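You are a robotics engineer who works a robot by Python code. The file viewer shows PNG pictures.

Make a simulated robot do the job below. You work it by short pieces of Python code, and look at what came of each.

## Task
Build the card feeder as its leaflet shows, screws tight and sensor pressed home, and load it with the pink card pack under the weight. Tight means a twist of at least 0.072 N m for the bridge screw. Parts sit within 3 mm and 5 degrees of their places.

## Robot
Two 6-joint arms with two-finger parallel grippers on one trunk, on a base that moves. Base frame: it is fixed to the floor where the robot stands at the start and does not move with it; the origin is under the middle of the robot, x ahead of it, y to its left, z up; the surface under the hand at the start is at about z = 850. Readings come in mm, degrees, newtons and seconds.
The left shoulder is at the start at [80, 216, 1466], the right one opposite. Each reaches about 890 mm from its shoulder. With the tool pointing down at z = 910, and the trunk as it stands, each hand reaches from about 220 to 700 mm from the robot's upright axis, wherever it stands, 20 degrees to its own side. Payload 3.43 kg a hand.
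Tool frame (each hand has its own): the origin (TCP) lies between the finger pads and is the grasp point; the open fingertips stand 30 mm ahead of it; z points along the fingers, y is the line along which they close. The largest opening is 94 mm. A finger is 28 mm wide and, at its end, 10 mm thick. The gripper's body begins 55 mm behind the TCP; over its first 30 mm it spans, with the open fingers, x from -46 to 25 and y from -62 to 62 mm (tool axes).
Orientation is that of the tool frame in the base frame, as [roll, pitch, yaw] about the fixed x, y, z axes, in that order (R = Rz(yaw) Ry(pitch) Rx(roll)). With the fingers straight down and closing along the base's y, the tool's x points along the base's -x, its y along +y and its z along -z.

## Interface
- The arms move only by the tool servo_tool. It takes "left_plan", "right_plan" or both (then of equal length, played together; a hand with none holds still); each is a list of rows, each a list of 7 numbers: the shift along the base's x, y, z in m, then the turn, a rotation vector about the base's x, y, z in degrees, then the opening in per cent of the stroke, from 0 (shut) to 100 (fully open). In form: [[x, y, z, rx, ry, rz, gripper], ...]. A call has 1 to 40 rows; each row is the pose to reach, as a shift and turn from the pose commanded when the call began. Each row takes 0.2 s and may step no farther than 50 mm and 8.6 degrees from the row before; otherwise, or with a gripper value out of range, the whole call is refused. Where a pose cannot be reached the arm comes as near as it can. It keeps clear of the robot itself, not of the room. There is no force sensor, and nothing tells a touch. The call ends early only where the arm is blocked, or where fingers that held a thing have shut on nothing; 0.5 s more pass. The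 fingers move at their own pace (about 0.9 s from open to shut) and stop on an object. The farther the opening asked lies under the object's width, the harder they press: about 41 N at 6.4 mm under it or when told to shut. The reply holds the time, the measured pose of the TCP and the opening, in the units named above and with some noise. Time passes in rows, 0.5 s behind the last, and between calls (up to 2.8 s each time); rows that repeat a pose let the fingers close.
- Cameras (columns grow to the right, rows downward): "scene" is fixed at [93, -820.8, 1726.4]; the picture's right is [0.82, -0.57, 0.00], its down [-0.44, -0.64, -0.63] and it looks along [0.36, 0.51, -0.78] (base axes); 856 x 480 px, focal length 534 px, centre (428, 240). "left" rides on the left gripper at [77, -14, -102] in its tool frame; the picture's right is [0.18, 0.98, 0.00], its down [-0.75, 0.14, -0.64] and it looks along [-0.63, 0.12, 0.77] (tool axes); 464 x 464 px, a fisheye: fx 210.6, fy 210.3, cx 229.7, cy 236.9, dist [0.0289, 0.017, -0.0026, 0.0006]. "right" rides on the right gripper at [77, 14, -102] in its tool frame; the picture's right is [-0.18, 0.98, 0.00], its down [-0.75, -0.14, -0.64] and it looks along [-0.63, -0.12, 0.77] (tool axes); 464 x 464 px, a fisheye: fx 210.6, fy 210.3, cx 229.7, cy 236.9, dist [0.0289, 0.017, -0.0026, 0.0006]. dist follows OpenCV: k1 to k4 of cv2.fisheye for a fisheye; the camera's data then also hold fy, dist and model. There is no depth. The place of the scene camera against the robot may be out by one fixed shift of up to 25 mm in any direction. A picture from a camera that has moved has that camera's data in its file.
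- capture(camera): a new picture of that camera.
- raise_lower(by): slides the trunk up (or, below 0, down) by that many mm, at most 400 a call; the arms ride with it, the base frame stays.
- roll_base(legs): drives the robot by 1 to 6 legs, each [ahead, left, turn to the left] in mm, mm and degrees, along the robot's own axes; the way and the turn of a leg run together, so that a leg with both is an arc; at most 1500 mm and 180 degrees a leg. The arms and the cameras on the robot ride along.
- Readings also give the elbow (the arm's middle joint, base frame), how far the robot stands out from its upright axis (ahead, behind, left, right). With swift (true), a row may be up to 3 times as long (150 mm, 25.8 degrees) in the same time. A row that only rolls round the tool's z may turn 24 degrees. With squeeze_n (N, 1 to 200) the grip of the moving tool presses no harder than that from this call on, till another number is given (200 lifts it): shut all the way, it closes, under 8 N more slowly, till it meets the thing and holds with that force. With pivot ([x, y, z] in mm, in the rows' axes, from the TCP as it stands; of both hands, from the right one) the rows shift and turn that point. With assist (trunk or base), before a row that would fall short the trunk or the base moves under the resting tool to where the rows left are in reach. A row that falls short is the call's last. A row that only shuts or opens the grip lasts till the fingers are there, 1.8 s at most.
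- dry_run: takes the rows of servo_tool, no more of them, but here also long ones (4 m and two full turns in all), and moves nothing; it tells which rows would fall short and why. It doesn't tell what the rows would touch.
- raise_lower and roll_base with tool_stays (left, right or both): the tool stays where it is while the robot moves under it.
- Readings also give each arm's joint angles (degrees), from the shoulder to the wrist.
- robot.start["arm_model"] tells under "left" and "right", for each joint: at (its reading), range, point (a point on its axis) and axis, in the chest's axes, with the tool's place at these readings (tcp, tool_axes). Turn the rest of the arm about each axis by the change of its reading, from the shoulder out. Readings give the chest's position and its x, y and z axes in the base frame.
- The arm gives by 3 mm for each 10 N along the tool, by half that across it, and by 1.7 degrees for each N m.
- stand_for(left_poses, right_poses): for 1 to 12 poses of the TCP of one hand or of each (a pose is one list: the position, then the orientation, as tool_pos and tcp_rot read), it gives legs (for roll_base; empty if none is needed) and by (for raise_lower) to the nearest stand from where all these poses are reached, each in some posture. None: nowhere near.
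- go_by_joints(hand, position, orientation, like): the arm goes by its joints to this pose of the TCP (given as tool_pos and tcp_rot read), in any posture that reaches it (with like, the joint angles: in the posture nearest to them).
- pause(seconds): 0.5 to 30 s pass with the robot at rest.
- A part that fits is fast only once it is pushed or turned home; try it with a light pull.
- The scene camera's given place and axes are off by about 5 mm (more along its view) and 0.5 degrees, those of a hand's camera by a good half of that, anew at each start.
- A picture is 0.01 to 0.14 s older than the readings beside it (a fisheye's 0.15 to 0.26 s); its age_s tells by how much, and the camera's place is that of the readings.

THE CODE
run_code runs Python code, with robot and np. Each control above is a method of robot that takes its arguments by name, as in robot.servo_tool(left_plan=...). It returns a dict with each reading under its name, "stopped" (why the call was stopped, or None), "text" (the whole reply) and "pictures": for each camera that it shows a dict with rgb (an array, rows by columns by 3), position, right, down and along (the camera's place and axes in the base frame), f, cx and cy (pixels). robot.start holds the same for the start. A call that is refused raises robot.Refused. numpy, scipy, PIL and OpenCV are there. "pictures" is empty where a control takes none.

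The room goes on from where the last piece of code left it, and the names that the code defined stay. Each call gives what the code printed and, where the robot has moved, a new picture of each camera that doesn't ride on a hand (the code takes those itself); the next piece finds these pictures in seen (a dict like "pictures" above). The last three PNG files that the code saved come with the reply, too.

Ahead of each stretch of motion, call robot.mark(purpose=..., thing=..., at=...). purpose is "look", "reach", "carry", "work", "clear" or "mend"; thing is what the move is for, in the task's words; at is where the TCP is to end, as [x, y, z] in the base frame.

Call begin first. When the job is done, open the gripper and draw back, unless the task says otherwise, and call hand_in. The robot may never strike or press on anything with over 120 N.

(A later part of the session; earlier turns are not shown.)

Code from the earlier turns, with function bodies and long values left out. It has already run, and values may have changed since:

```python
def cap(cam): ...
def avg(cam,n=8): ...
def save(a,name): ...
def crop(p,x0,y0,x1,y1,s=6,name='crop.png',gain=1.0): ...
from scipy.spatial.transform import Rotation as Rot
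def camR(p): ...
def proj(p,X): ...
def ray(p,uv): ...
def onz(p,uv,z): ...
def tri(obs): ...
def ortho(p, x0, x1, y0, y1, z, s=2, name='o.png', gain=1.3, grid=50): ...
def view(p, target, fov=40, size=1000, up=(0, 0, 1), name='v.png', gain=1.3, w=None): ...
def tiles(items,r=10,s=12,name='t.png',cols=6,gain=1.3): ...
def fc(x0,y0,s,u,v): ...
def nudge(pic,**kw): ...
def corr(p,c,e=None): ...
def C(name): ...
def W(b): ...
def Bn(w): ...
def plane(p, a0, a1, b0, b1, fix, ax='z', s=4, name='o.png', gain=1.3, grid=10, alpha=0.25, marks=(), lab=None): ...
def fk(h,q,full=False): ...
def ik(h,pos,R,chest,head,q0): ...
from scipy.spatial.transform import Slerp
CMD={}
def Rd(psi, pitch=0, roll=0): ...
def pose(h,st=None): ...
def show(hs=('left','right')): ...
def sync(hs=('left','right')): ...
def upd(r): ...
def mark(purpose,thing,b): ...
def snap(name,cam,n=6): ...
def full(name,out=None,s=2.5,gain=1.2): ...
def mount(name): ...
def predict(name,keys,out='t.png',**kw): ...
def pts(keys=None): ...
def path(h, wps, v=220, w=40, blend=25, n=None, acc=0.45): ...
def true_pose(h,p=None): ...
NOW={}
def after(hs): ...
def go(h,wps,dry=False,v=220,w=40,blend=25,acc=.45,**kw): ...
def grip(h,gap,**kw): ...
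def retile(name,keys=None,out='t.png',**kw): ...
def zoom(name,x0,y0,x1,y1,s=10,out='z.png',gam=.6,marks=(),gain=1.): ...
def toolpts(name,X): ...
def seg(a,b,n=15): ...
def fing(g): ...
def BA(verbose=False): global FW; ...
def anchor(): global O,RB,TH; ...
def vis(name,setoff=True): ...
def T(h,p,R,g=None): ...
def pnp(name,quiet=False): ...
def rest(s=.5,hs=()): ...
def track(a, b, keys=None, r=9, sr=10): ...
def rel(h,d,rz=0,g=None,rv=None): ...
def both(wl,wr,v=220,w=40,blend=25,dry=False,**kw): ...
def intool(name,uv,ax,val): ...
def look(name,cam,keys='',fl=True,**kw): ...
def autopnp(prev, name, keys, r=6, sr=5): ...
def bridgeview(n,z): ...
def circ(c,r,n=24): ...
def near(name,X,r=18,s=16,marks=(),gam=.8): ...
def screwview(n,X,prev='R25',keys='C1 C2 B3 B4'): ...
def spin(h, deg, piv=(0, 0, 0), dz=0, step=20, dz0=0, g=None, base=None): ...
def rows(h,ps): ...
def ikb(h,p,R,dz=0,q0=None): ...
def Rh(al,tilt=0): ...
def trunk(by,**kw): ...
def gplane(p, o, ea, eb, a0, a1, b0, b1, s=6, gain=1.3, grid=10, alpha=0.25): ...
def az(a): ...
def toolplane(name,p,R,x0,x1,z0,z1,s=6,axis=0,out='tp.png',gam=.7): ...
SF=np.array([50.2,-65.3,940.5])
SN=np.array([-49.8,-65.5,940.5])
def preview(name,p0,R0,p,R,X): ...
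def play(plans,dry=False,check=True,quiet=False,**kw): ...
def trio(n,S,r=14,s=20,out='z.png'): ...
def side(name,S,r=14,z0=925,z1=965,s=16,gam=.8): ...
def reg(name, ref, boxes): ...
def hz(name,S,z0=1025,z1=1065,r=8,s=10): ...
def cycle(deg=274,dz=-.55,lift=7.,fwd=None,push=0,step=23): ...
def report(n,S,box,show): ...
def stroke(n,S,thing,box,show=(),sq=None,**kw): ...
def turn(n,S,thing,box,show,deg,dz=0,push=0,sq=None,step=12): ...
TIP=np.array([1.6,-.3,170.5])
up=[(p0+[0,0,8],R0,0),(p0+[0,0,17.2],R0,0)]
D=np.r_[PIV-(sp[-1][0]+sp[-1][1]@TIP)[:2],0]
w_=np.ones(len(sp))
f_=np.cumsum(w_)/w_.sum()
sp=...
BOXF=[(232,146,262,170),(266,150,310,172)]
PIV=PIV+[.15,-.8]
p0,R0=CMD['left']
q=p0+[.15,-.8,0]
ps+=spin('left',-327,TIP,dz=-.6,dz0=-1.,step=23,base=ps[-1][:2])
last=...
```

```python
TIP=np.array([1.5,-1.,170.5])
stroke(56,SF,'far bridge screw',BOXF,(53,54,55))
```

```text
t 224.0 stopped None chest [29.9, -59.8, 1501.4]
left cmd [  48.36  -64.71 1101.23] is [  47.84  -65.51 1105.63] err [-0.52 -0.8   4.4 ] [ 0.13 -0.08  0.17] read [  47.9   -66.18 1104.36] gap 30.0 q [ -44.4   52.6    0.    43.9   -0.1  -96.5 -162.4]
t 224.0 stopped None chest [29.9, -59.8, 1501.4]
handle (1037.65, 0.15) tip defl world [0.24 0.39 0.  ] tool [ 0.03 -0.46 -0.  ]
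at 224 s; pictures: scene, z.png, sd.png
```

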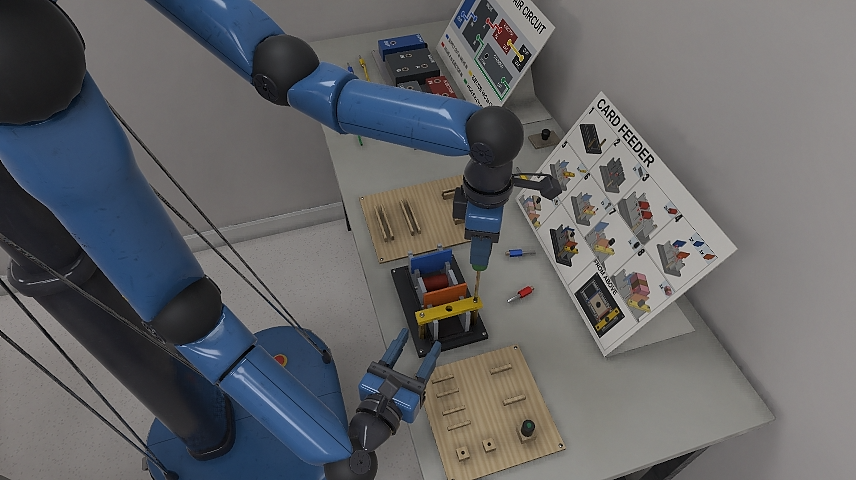

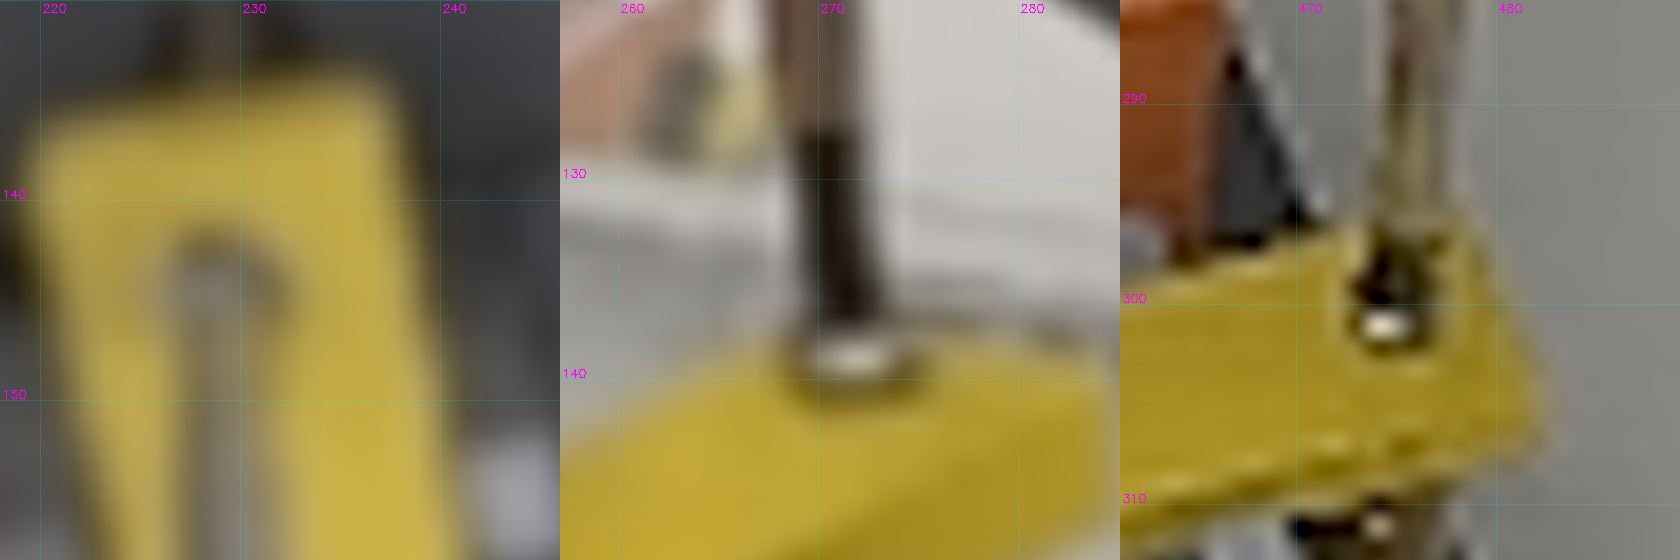

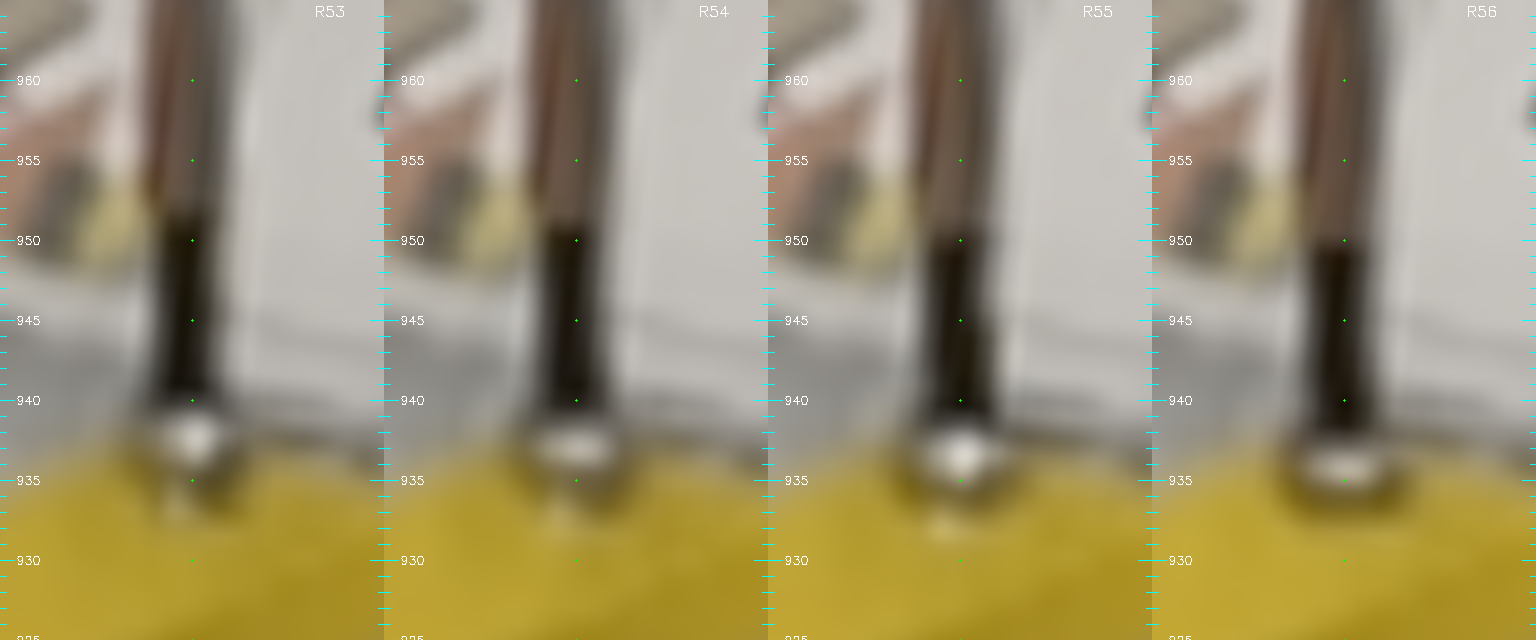

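```python
p0,R0=CMD['left']
ps=[(p0+[0,0,5],R0,0),(p0+[0,0,7.3],R0,0)]; ps+=spin('left',184,TIP,step=23,base=ps[-1][:2]); p1,R1,_=ps[-1]
ps+=[(p1+[0,0,-4.5],R1,0),(p1+[0,0,-8],R1,0)]; ps+=spin('left',-139,TIP,dz=-.2,dz0=-1.6,step=14,base=ps[-1][:2])
mark('work','far bridge screw',ps[-1][0])
play({'left':ps}); rest(.5); report(57,SF,BOXF,(54,55,56))
```

```text
left cmd [  49.03  -65.91 1098.73] is [  47.3   -67.89 1106.17] err [-1.73 -1.97  7.44] [ 0.15 -0.08  0.16] read [  49.69  -65.2  1103.66] gap 30.0 q [ -44.4   53.     0.    42.9   -0.1  -96.1 -117.6]
t 229.3 stopped None chest [27.8, -60.0, 1502.2]
t 229.8 stopped None chest [27.8, -59.8, 1502.2]
left cmd [  49.03  -65.91 1098.73] is [  47.3   -68.08 1106.13] err [-1.73 -2.17  7.4 ] [ 0.24 -0.12  0.12] read [  49.56  -65.45 1103.66] gap 30.0 q [ -44.5   53.2    0.    42.7   -0.2  -96.  -117.6]
t 229.8 stopped None chest [27.8, -59.8, 1502.2]
handle (1037.47, 0.9) tip defl world [0.37 0.71 0.01] tool [ 0.57 -0.56 -0.01]
at 230 s; pictures: scene, z.png, sd.png
```

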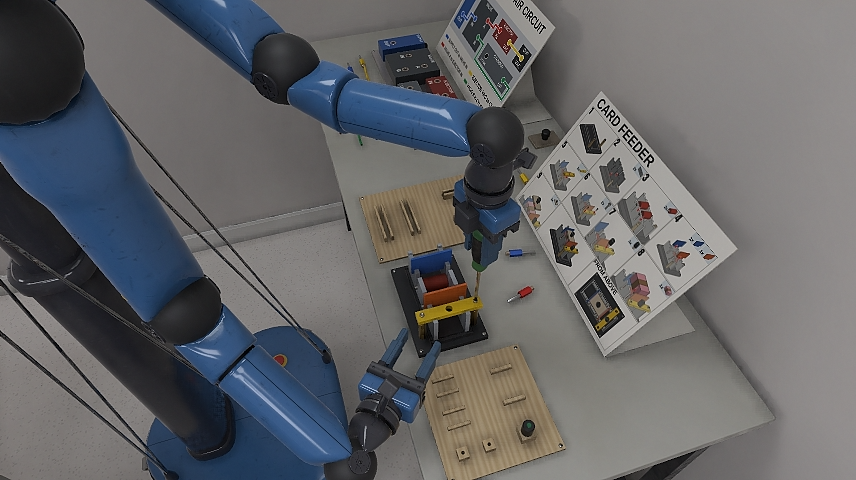

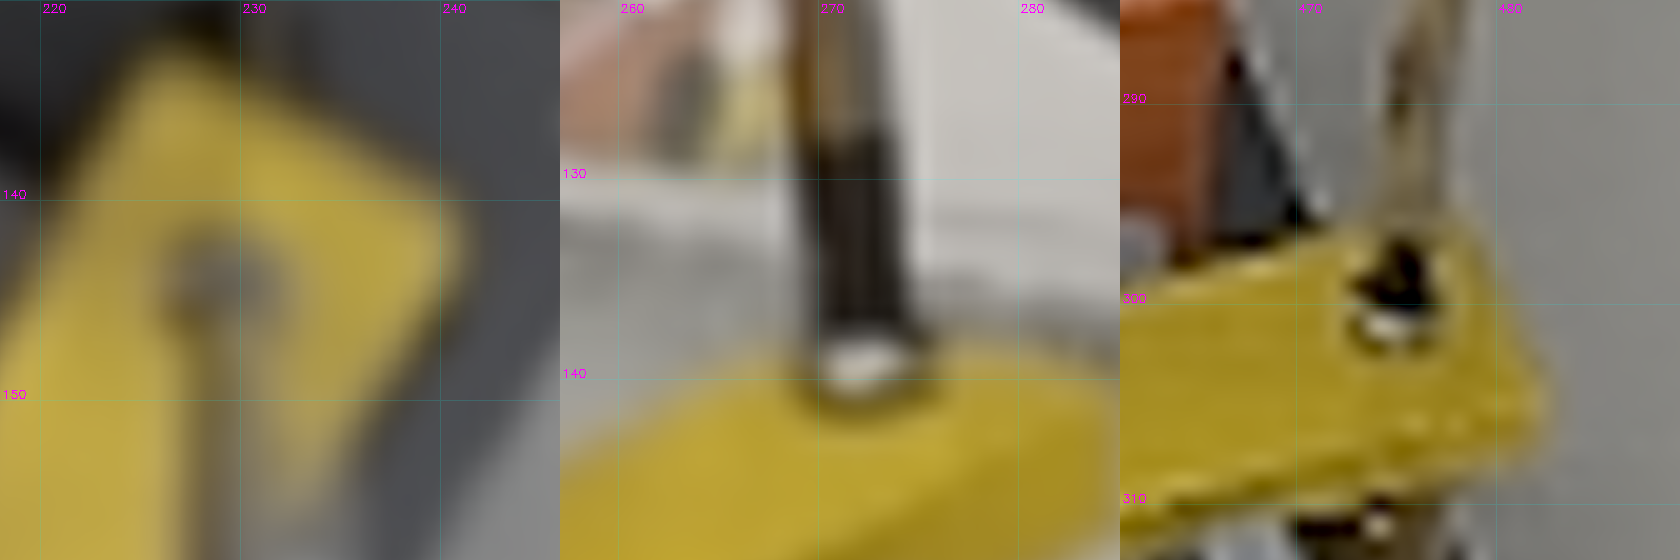

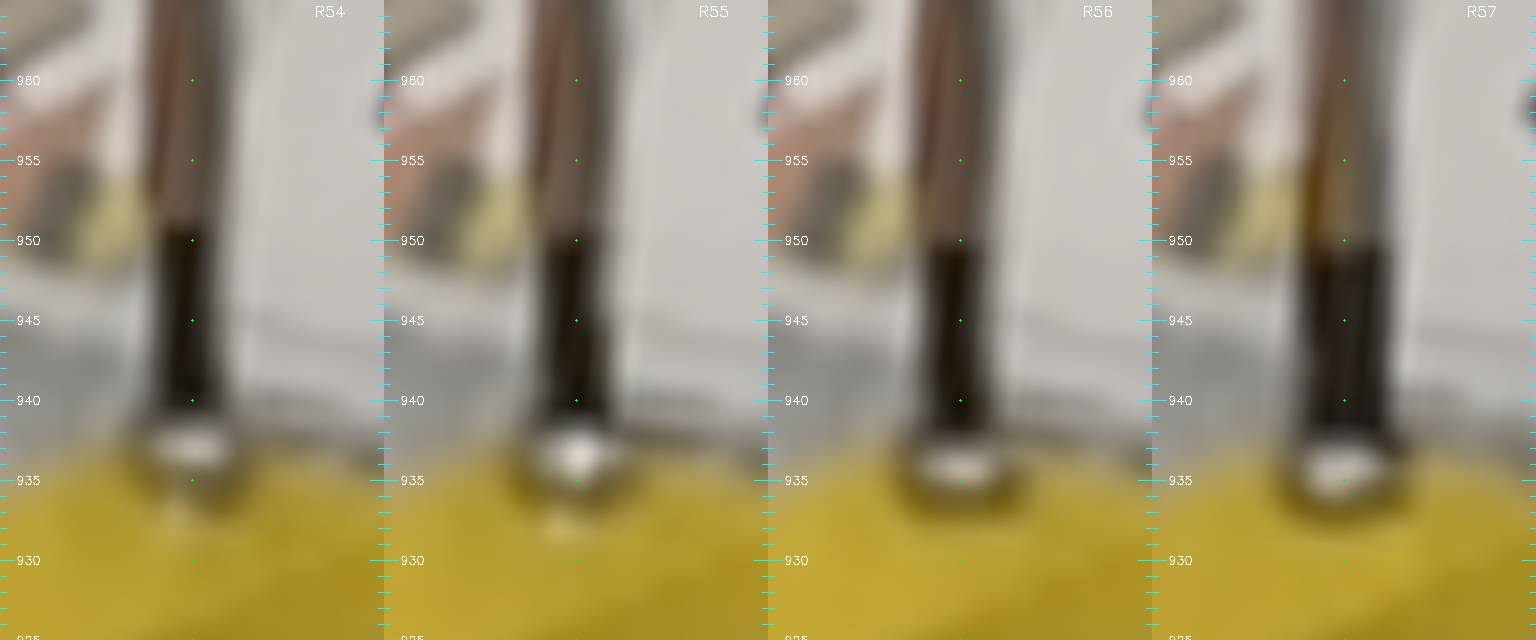

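```python
ps=spin('left',-47,TIP,dz=-.1,step=12); mark('work','far bridge screw',ps[-1][0])
play({'left':ps}); rest(.5); report(58,SF,BOXF,(55,56,57))
```

```text
left cmd [  48.35  -64.65 1098.63] is [  49.77  -65.24 1105.05] err [ 1.42 -0.59  6.42] [ 0.14 -0.04  0.36] read [  48.96  -65.53 1105.36] gap 30.0 q [ -44.3   52.8    0.    43.3    0.   -96.3 -164.4]
t 231.1 stopped None chest [28.1, -60.0, 1502.2]
t 231.6 stopped None chest [28.1, -60.0, 1502.2]
left cmd [  48.35  -64.65 1098.63] is [  49.69  -65.39 1105.03] err [ 1.34 -0.74  6.4 ] [ 0.16 -0.06  0.3 ] read [  48.86  -65.56 1105.36] gap 30.0 q [ -44.4   52.9    0.    43.3   -0.1  -96.3 -164.4]
t 231.6 stopped None chest [28.1, -60.0, 1502.2]
handle (1037.46, 0.65) tip defl world [0.18 0.48 0.  ] tool [-0.08 -0.51 -0.  ]
at 232 s; pictures: scene, z.png, sd.png
```

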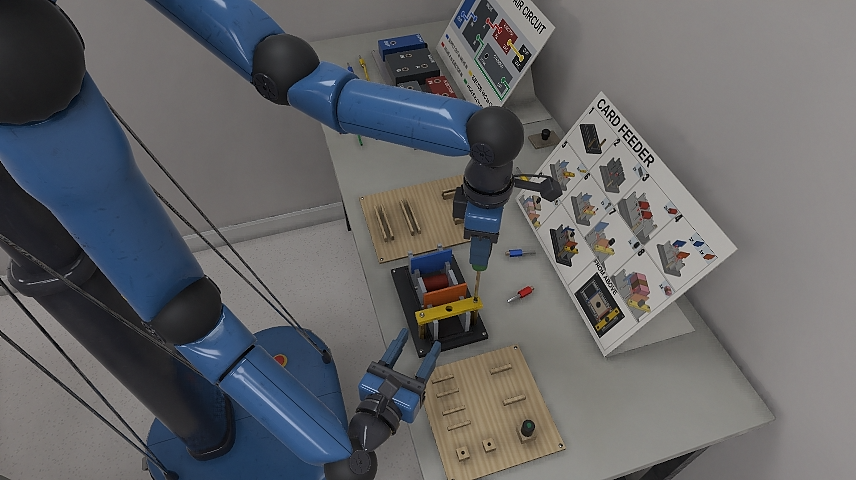

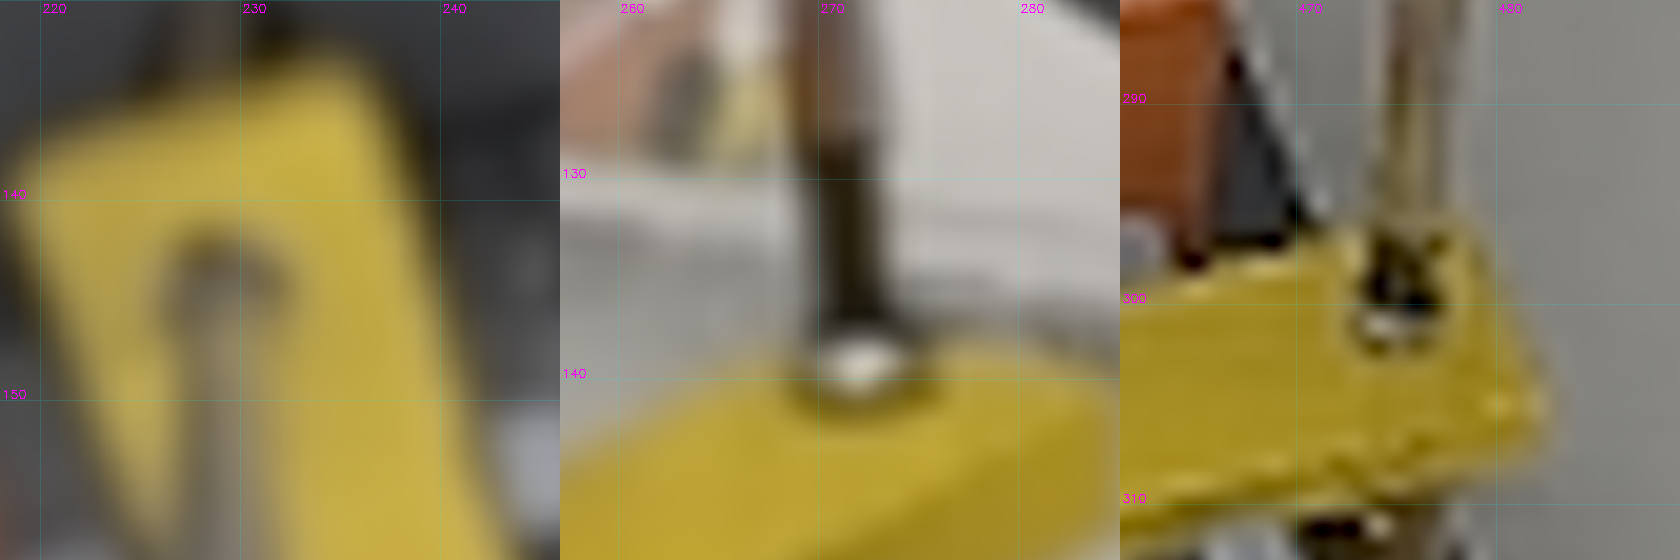

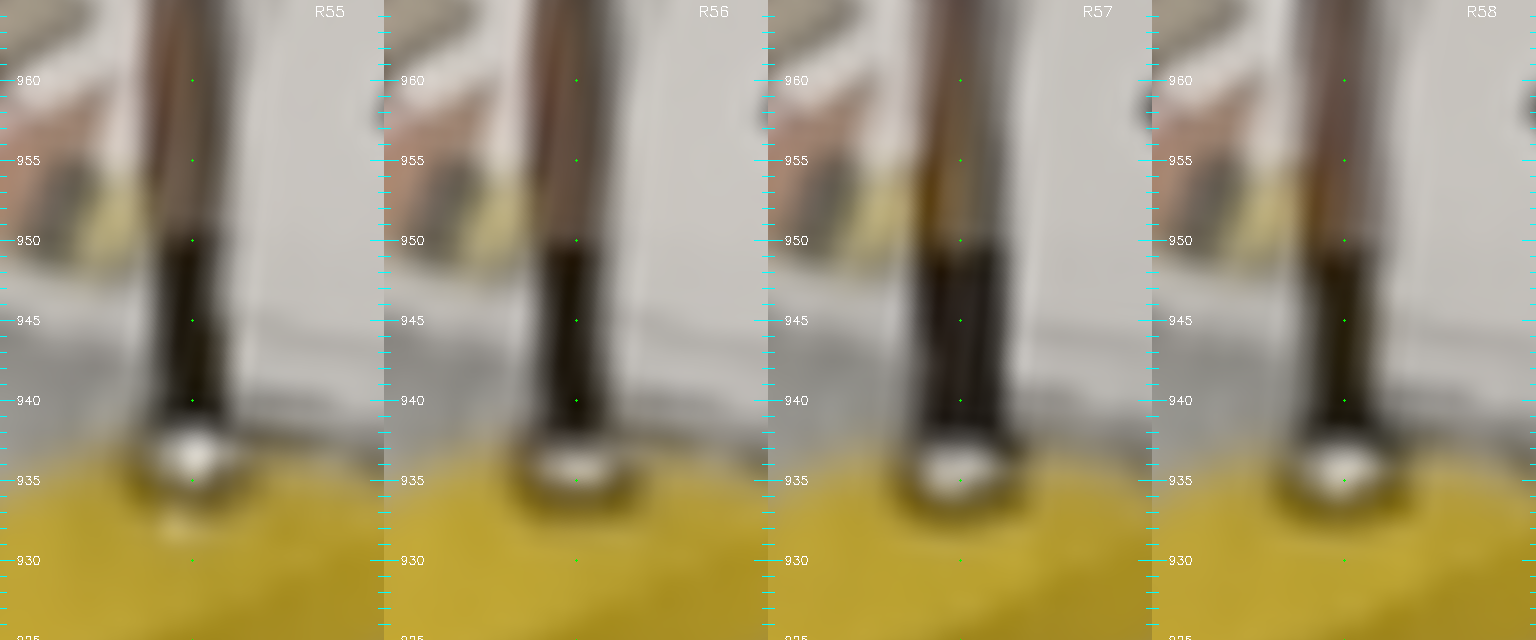

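```python
p0,R0=CMD['left']
ps=[(p0+[0,0,6],R0,0),(p0+[0,0,10],R0,0)]; ps+=spin('left',94,TIP,step=23.6,base=ps[-1][:2]); p1,R1,_=ps[-1]
ps+=[(p1+[0,0,-4.5],R1,0),(p1+[0,0,-8.5],R1,0),(p1+[0,0,-11],R1,0)]; ps+=spin('left',-24,TIP,step=8,base=ps[-1][:2])
mark('work','far bridge screw',ps[-1][0])
play({'left':ps}); report(59,SF,BOXF,(56,57,58))
```

```text
left cmd [  49.67  -66.24 1097.63] is [  49.14  -67.58 1104.15] err [-0.54 -1.35  6.52] [ 0.16 -0.14  0.19] read [  49.62  -67.63 1105.06] gap 30.0 q [-44.4  53.4   0.   42.1  -0.1 -95.7 -94.4]
t 235.0 stopped None chest [28.1, -59.5, 1502.2]
left cmd [  49.67  -66.24 1097.63] is [  49.14  -67.59 1104.16] err [-0.53 -1.35  6.53] [ 0.16 -0.14  0.19] read [  49.62  -67.63 1105.06] gap 30.0 q [-44.4  53.4   0.   42.1  -0.1 -95.7 -94.4]
t 235.0 stopped None chest [28.1, -59.5, 1502.2]
handle (1037.25, 1.2) tip defl world [0.4  0.48 0.01] tool [ 0.62 -0.1  -0.01]
at 235 s; pictures: scene, z.png, sd.png
```

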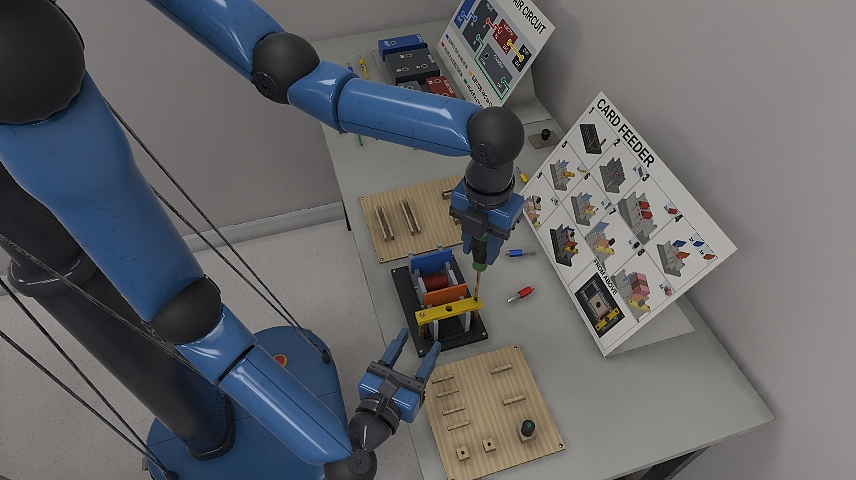

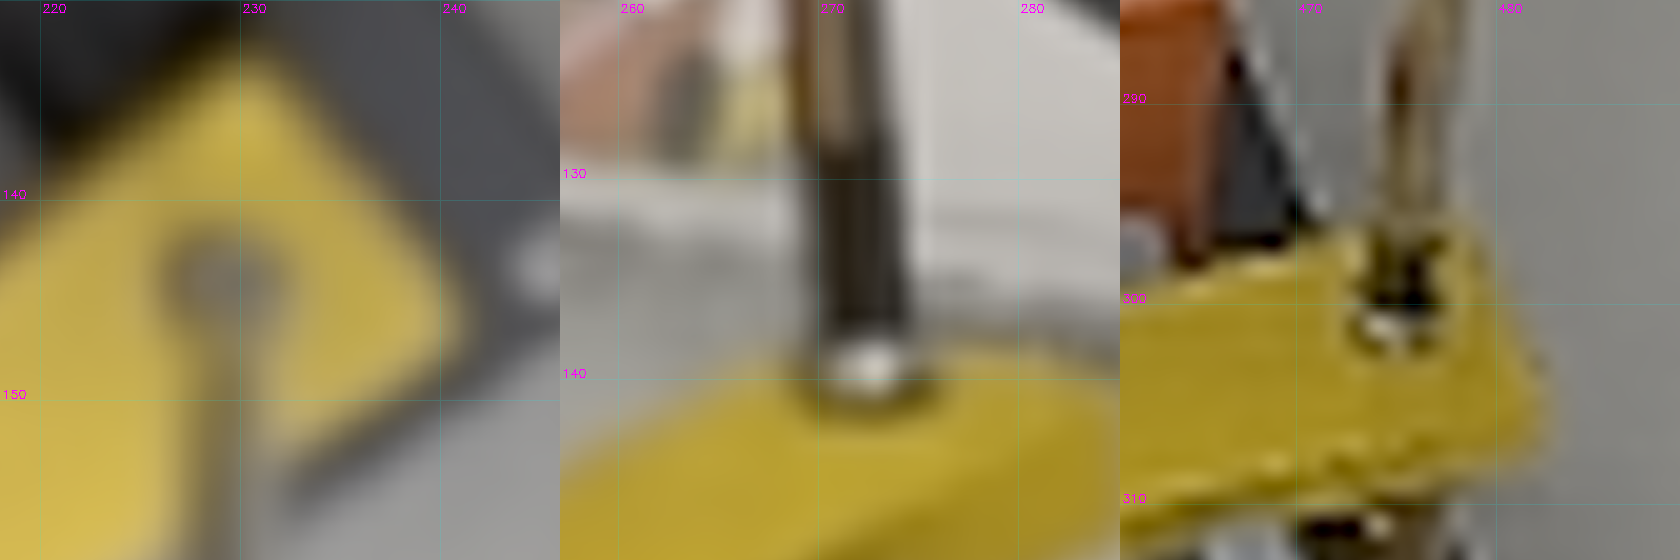

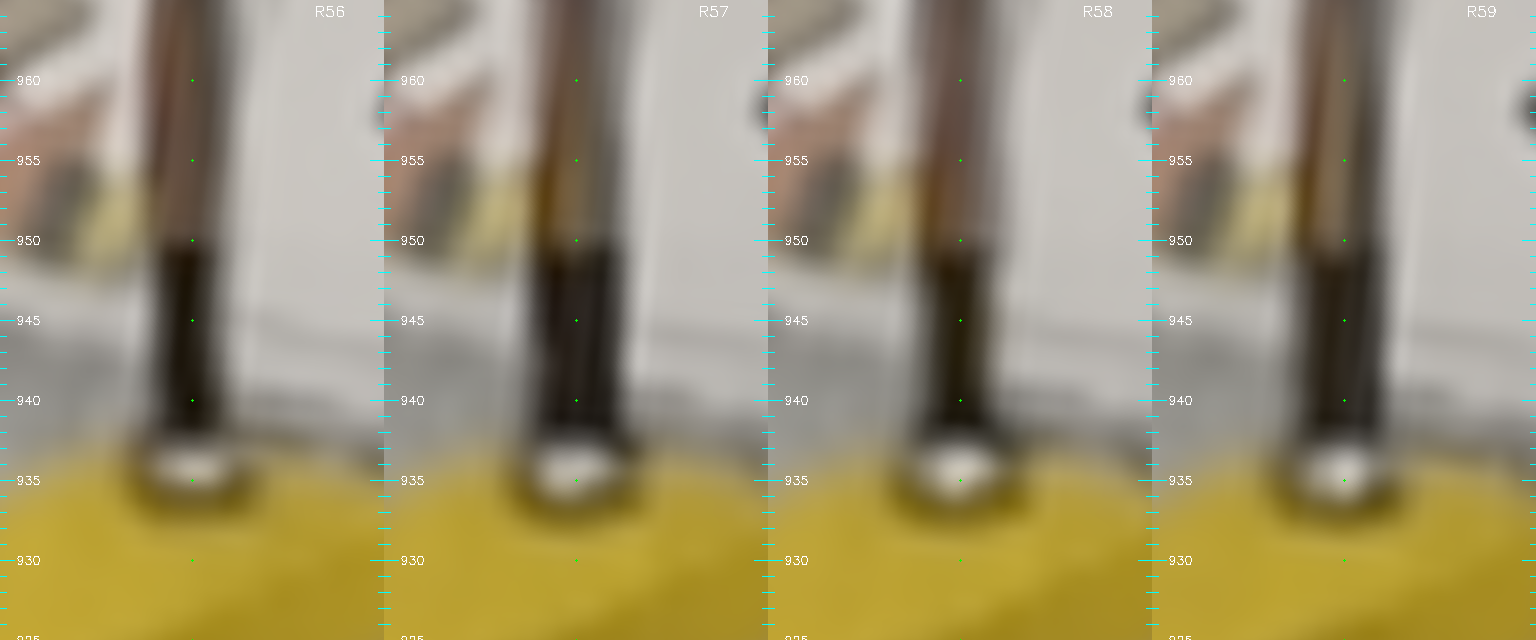

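```python
def lag(): return np.degrees(Rot.from_matrix(NOW['left'][1]@CMD['left'][1].T).as_rotvec())[2]
for n in (60,61,62):
    ps=spin('left',-24,TIP,step=12); mark('work','far bridge screw',ps[-1][0])
    play({'left':ps},quiet=True); report(n,SF,BOXF,range(n-3,n))
    if lag()>.55: break
save(np.hstack([side('R%d'%k,SF,r=7,z0=929,z1=943,s=17,gam=1) for k in range(55,n+1)]),'h.png')
```

```text
t 235.9 stopped None chest [27.7, -59.8, 1502.2]
left cmd [  49.01  -65.89 1097.63] is [  47.95  -67.43 1105.19] err [-1.06 -1.53  7.56] [ 0.15 -0.04  0.65] read [  49.24  -67.44 1105.06] gap 30.0 q [ -44.4   53.3    0.    42.4   -0.1  -95.8 -118.1]
t 235.9 stopped None chest [27.7, -59.8, 1502.2]
handle (1037.52, 1.05) tip defl world [0.11 0.47 0.01] tool [ 0.24 -0.42 -0.01]
at 236 s; pictures: scene, z.png, sd.png, h.png
```

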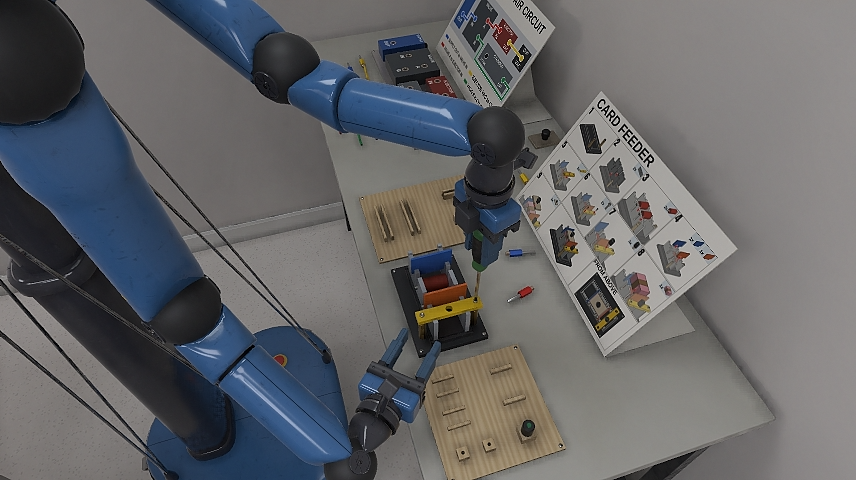

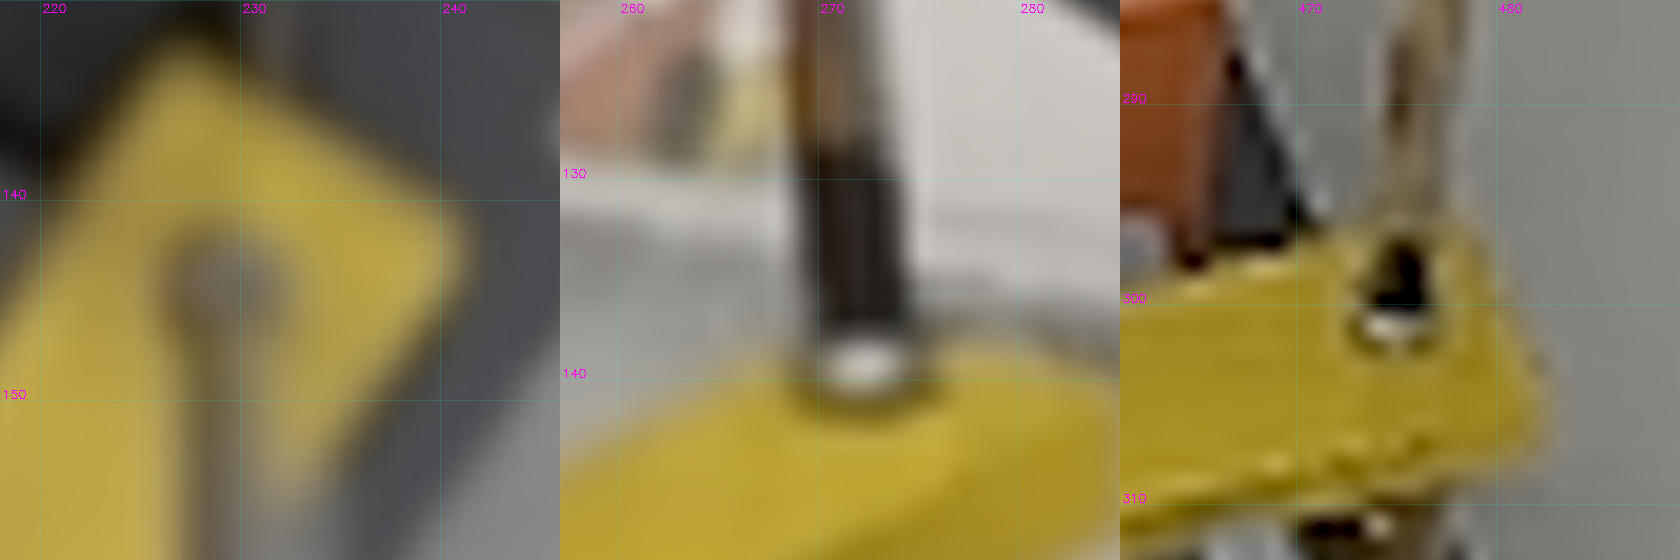

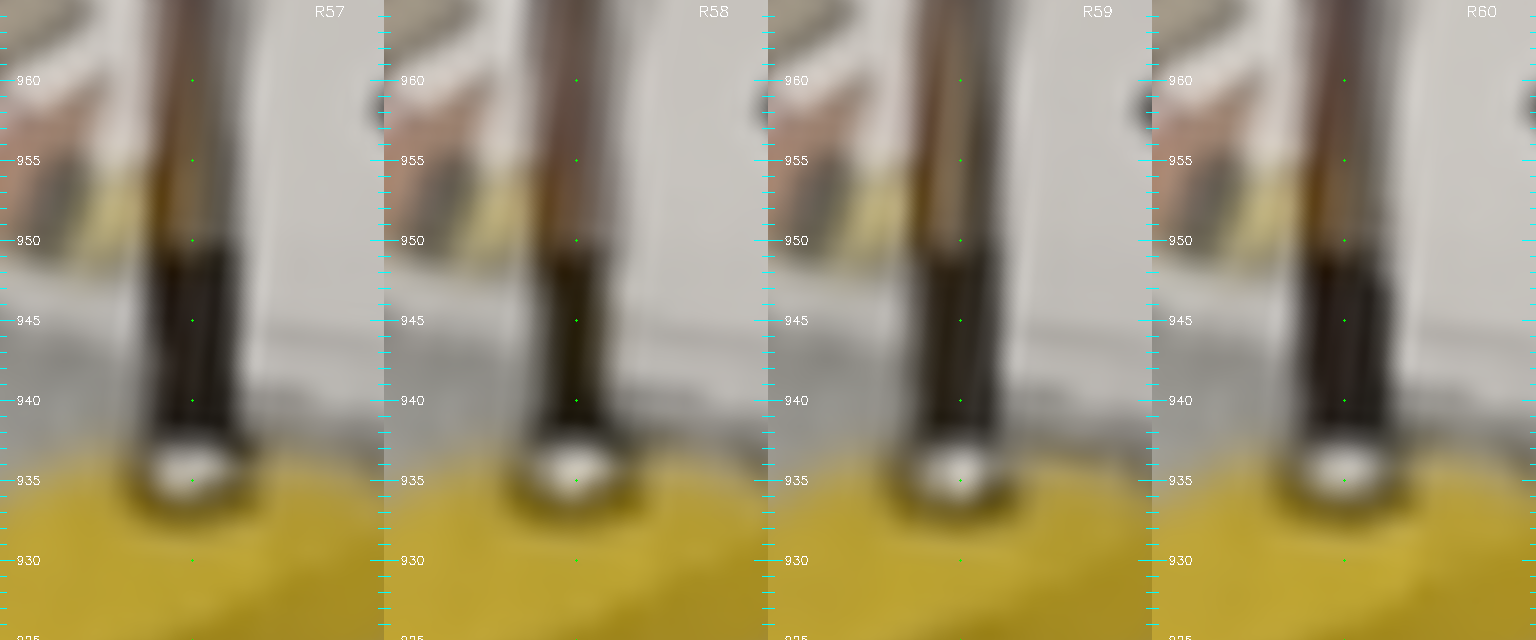

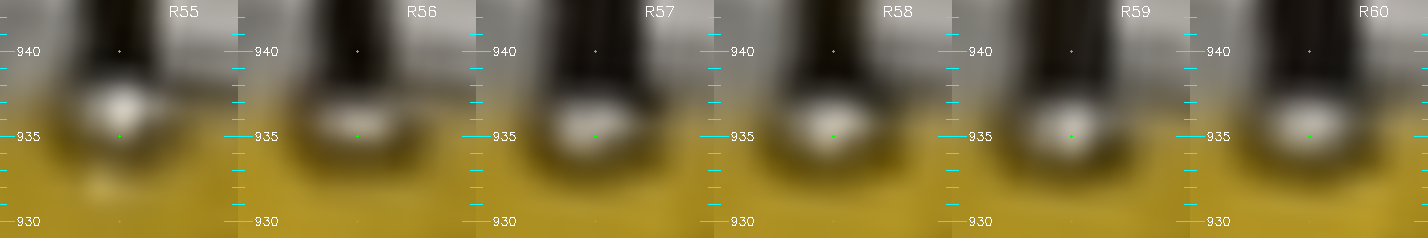

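```python
c=C('S60')
for z in (100,150,200,250,300):
    print(z,[np.round(Bn(onz(c,uv,z))[:2]).tolist() for uv in [(327,358),(318,451),(173,475),(281,359)]])
crop(C('S60'),0,0,428,480,3,'c1.png',1.5)
print(robot.start['text'][:1500])
```

```text
100 [[-265.0, 364.0], [-347.0, 67.0], [-765.0, 126.0], [-414.0, 406.0]]
150 [[-263.0, 336.0], [-342.0, 49.0], [-747.0, 105.0], [-407.0, 378.0]]
200 [[-260.0, 308.0], [-337.0, 30.0], [-729.0, 85.0], [-400.0, 349.0]]
250 [[-258.0, 281.0], [-332.0, 11.0], [-712.0, 64.0], [-393.0, 320.0]]
300 [[-255.0, 253.0], [-327.0, -7.0], [-694.0, 44.0], [-386.0, 291.0]]
t: 0.0
left_tool_pos: [637.0, -43.0, 1155.7]
left_tcp_rot: [179.9, 0.0, 179.9]
left_finger_gap: 93.8
left_joint angles: [-24.9, 51.6, 0.0, 61.7, 0.0, -113.4, 24.9]
left_elbow: [359.4, 86.6, 1272.8]
right_tool_pos: [274.7, -420.2, 998.5]
right_tcp_rot: [-179.8, 0.1, -180.0]
right_finger_gap: 94.0
right_joint angles: [46.5, -9.3, 0.0, 124.6, -0.1, -115.2, -46.5]
right_elbow: [65.0, -199.3, 1101.5]
trunk travel left (down, up): [-797.0, 43.0]
robot x, y, heading: [-2.1, 1.7, 0.0]
stands out: [688.0, 334.0, 308.0, 482.0]
chest position: [0.2, 0.6, 1466.0]
chest axes: [[1.0, 0.0, -0.0002], [0.0, 1.0, 0.0001], [0.0002, -0.0001, 1.0]]
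at 236 s; pictures: c1.png
```

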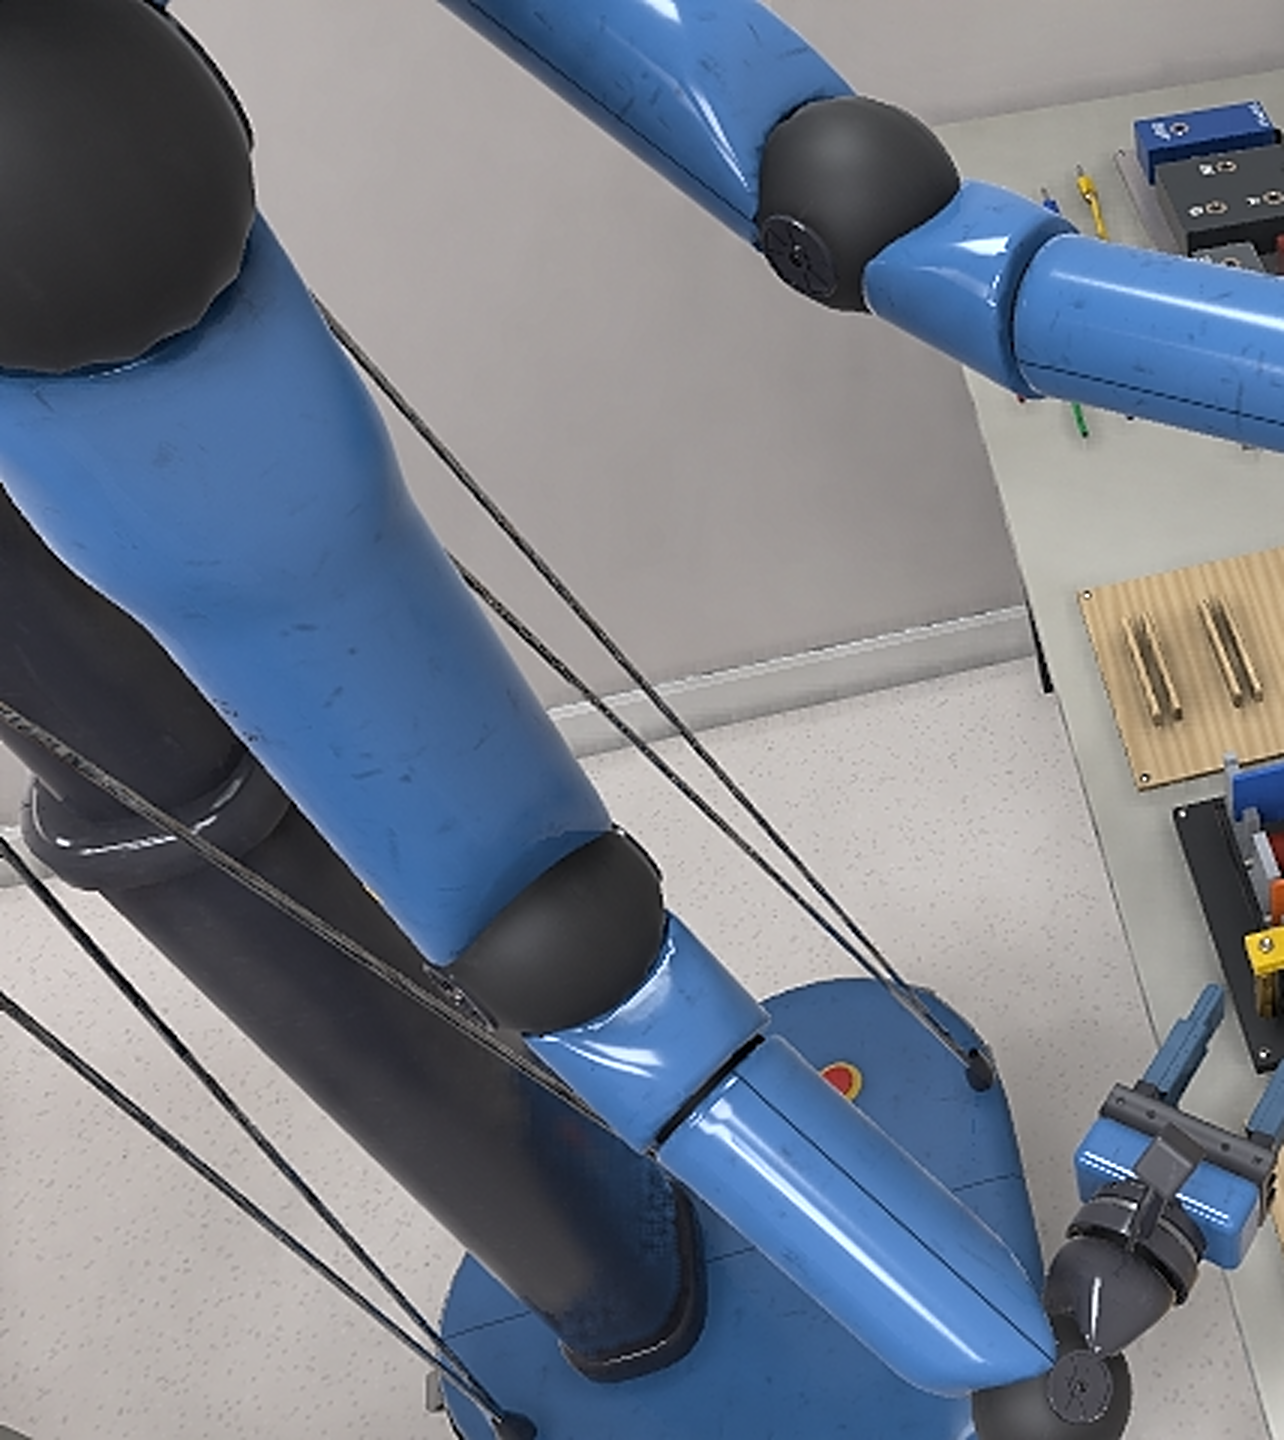

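```python
AL=65; RH2=Rh(AL,-4.85); hd=np.array([np.cos(np.radians(AL)),np.sin(np.radians(AL)),0])
gR=np.array([50.2,-65.3,1072.5])-17.8*hd
S_=np.array([-180.,0,0])
seq=[(gR-85*hd,RH2),(gR,RH2),((18,-235,1000),Rd(90)),((18,-235,882),Rd(90)),(S_+(60,-290,960),Rd(90)),(S_+(60,-290,912),Rd(90)),(S_+(60,-290,990),Rd(90)),(S_+(0,-65,1000),Rd(90)),(S_+(0,-65,965),Rd(90))]
q=None
for p,R_ in seq:
    q,e=ikb('right',p,R_,q0=q); print(np.round(p),q,round(e,2))
play({'right':[(np.array(p,float),R_,50) for p,R_ in seq]},dry=True)
seq=[((50,-65,1122),Rd(AL-90)),((50,-65,1200),Rd(AL-90)),((100,150,1160),Rd(10)),((-50,600,1050),Rd(60)),(S_+(-65,722,1000),Rd(90)),(S_+(-65,722,915),Rd(90)),(S_+(-65,722,1000),Rd(90)),(S_+(0,376,1030),Rd(90)),(S_+(0,0,1030),Rd(90)),(S_+(0,0,962),Rd(90))]
q=None
for p,R_ in seq:
    q,e=ikb('left',p,R_,q0=q); print(np.round(p),q,round(e,2))
play({'left':[(np.array(p,float),R_,0) for p,R_ in seq]},dry=True)
```

```text
[   7. -158. 1072.] [  41.57   13.5     0.     70.68   83.27 -105.83   82.55] 0.0
[  43.  -81. 1072.] [ 30.29  10.64   0.    74.56  84.72 -94.76  84.77] 0.0
[  18 -235 1000] [  22.99   16.84    0.     86.73    0.   -103.58   67.08] 0.0
[  18 -235  882] [ 22.99  18.32   0.    63.23   0.   -81.57  67.08] 0.0
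[-120. -290.  960.] [  39.51    1.8     0.     99.06   -0.   -100.87   50.57] 0.0
[-120. -290.  912.] [ 39.51   1.81   0.    90.43   0.   -92.25  50.57] 0.0
[-120. -290.  990.] [  39.51    2.37    0.    103.82   -0.   -106.19   50.57] 0.0
[-180.  -65. 1000.] [   2.19  -20.31    0.    126.89    0.01 -106.59   87.89] 0.0
[-180.  -65.  965.] [   2.18  -21.      0.    121.06    0.01 -100.07   87.89] 0.0
every row is in reach
[  50  -65 1122] [ -44.13   53.26    0.     45.47    0.    -98.73 -160.95] 0.0
[  50  -65 1200] [ -44.13   56.      0.     54.12    0.   -110.12 -160.95] 0.0
[ 100  150 1160] [ -24.07   39.11    0.     77.43   -0.   -115.   -146.01] 18.15
[ -50  600 1050] [  32.4    12.68    0.    101.82   -0.01 -114.5  -152.49] 0.0
[-245.  722. 1000.] [  65.3     4.98    0.    102.57   -0.02 -107.53 -155.39] 0.0
[-245.  722.  915.] [  65.31    4.2     0.     88.2    -0.02  -92.39 -155.39] 0.0
[-245.  722. 1000.] [  65.3     4.98    0.    102.57   -0.02 -107.53 -155.39] 0.0
[-180.  376. 1030.] [   0.31  -19.04    0.    131.52   -0.01 -112.47  -90.4 ] 0.0
[-180.    0. 1030.] [ -59.16   14.34    0.     95.78    0.01 -110.12  -30.92] 0.0
[-180.    0.  962.] [-59.16  12.9    0.    85.46   0.   -98.36 -30.92] 0.0
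left hand would fall short: row 3, 4, 5, 6, 7, 8, 9, 10 (row 3: joint 5 at its end (1 is at the shoulder); short by 156.0 mm and 24.0 degrees; no clear posture reaches the last pose from here; it does with the base -71.0 mm ahead and 71.0 to the left; it does with the tool turned by [5.0, 14.0, 0.0] degrees about the base axes; with assist the robot looks for a place from which the rows are in reach)
at 236 s; pictures: scene
```

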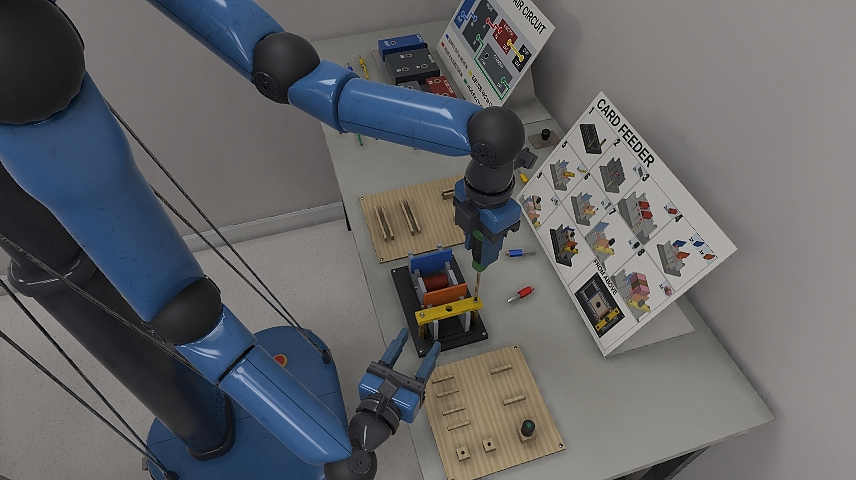

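```python
RLh=Rd(AL-90); pLh=np.r_[PIV-(RLh@TIP)[:2],1122.]
mark('reach','screwdriver',gR-60*hd)
both([rel('left',(0,0,14)),(pLh,RLh,None)],[((-58,-160,1015),Rh(57,-5),None),(gR-85*hd+[.9,0,1.],RH2,None),(gR-62*hd+[.9,0,1.],RH2,None)],v=180) if False else None
pr=path('right',[((-58,-160,1015),Rh(57,-5),None),(gR-85*hd+[.9,0,1.],RH2,None),(gR-62*hd+[.9,0,1.],RH2,None)],180,40,25,n=9)
p0,R0=CMD['left']; pl_=[(p0+[0,0,6],R0,0),(p0+[0,0,14],R0,0)]
for f in np.cumsum([.5,1,1,1,1,1,.5])/6: pl_.append((p0+[0,0,14]+(pLh-p0-[0,0,14])*f,Slerp([0,1],Rot.from_matrix([R0,RLh]))(min(f,1)).as_matrix(),0))
play({'left':pl_,'right':pr}); rest(.5,['left','right'])
look('L63','left'); look('R63','right'); snap('S63','scene')
```

```text
left cmd [  48.37  -64.77 1122.  ] is [  46.92  -63.85 1122.84] err [-1.45  0.93  0.84] [ 0.07 -0.03 -0.18] read [  48.11  -64.86 1123.46] gap 30.0 q [ -44.4   52.1    0.    48.     0.  -100.1 -160.9]
right cmd [  17.38 -137.62 1073.5 ] is [  15.28 -135.75 1073.58] err [-2.1   1.87  0.08] [-0.04  0.08  0.03] read [  15.63 -135.8  1073.36] gap 49.8 q [  38.7   11.8    0.    73.5   83.7 -103.1   84.1]
t 238.8 stopped None chest [30.2, -59.3, 1500.8]
left cmd [  48.37  -64.77 1122.  ] is [  47.02  -64.05 1122.42] err [-1.35  0.72  0.42] [ 0.11  0.02 -0.17] read [  48.17  -65.05 1123.06] gap 30.0 q [ -44.4   52.1    0.    47.9    0.  -100.1 -160.9]
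right cmd [  17.38 -137.62 1073.5 ] is [  15.54 -135.95 1073.5 ] err [-1.83  1.67 -0.  ] [-0.03  0.09  0.04] read [  15.92 -136.02 1073.36] gap 49.8 q [  38.7   11.8    0.    73.5   83.7 -103.1   84.1]
t 239.3 stopped None chest [30.5, -59.7, 1500.8]
at 239 s; pictures: scene, L63.png, R63.png
```

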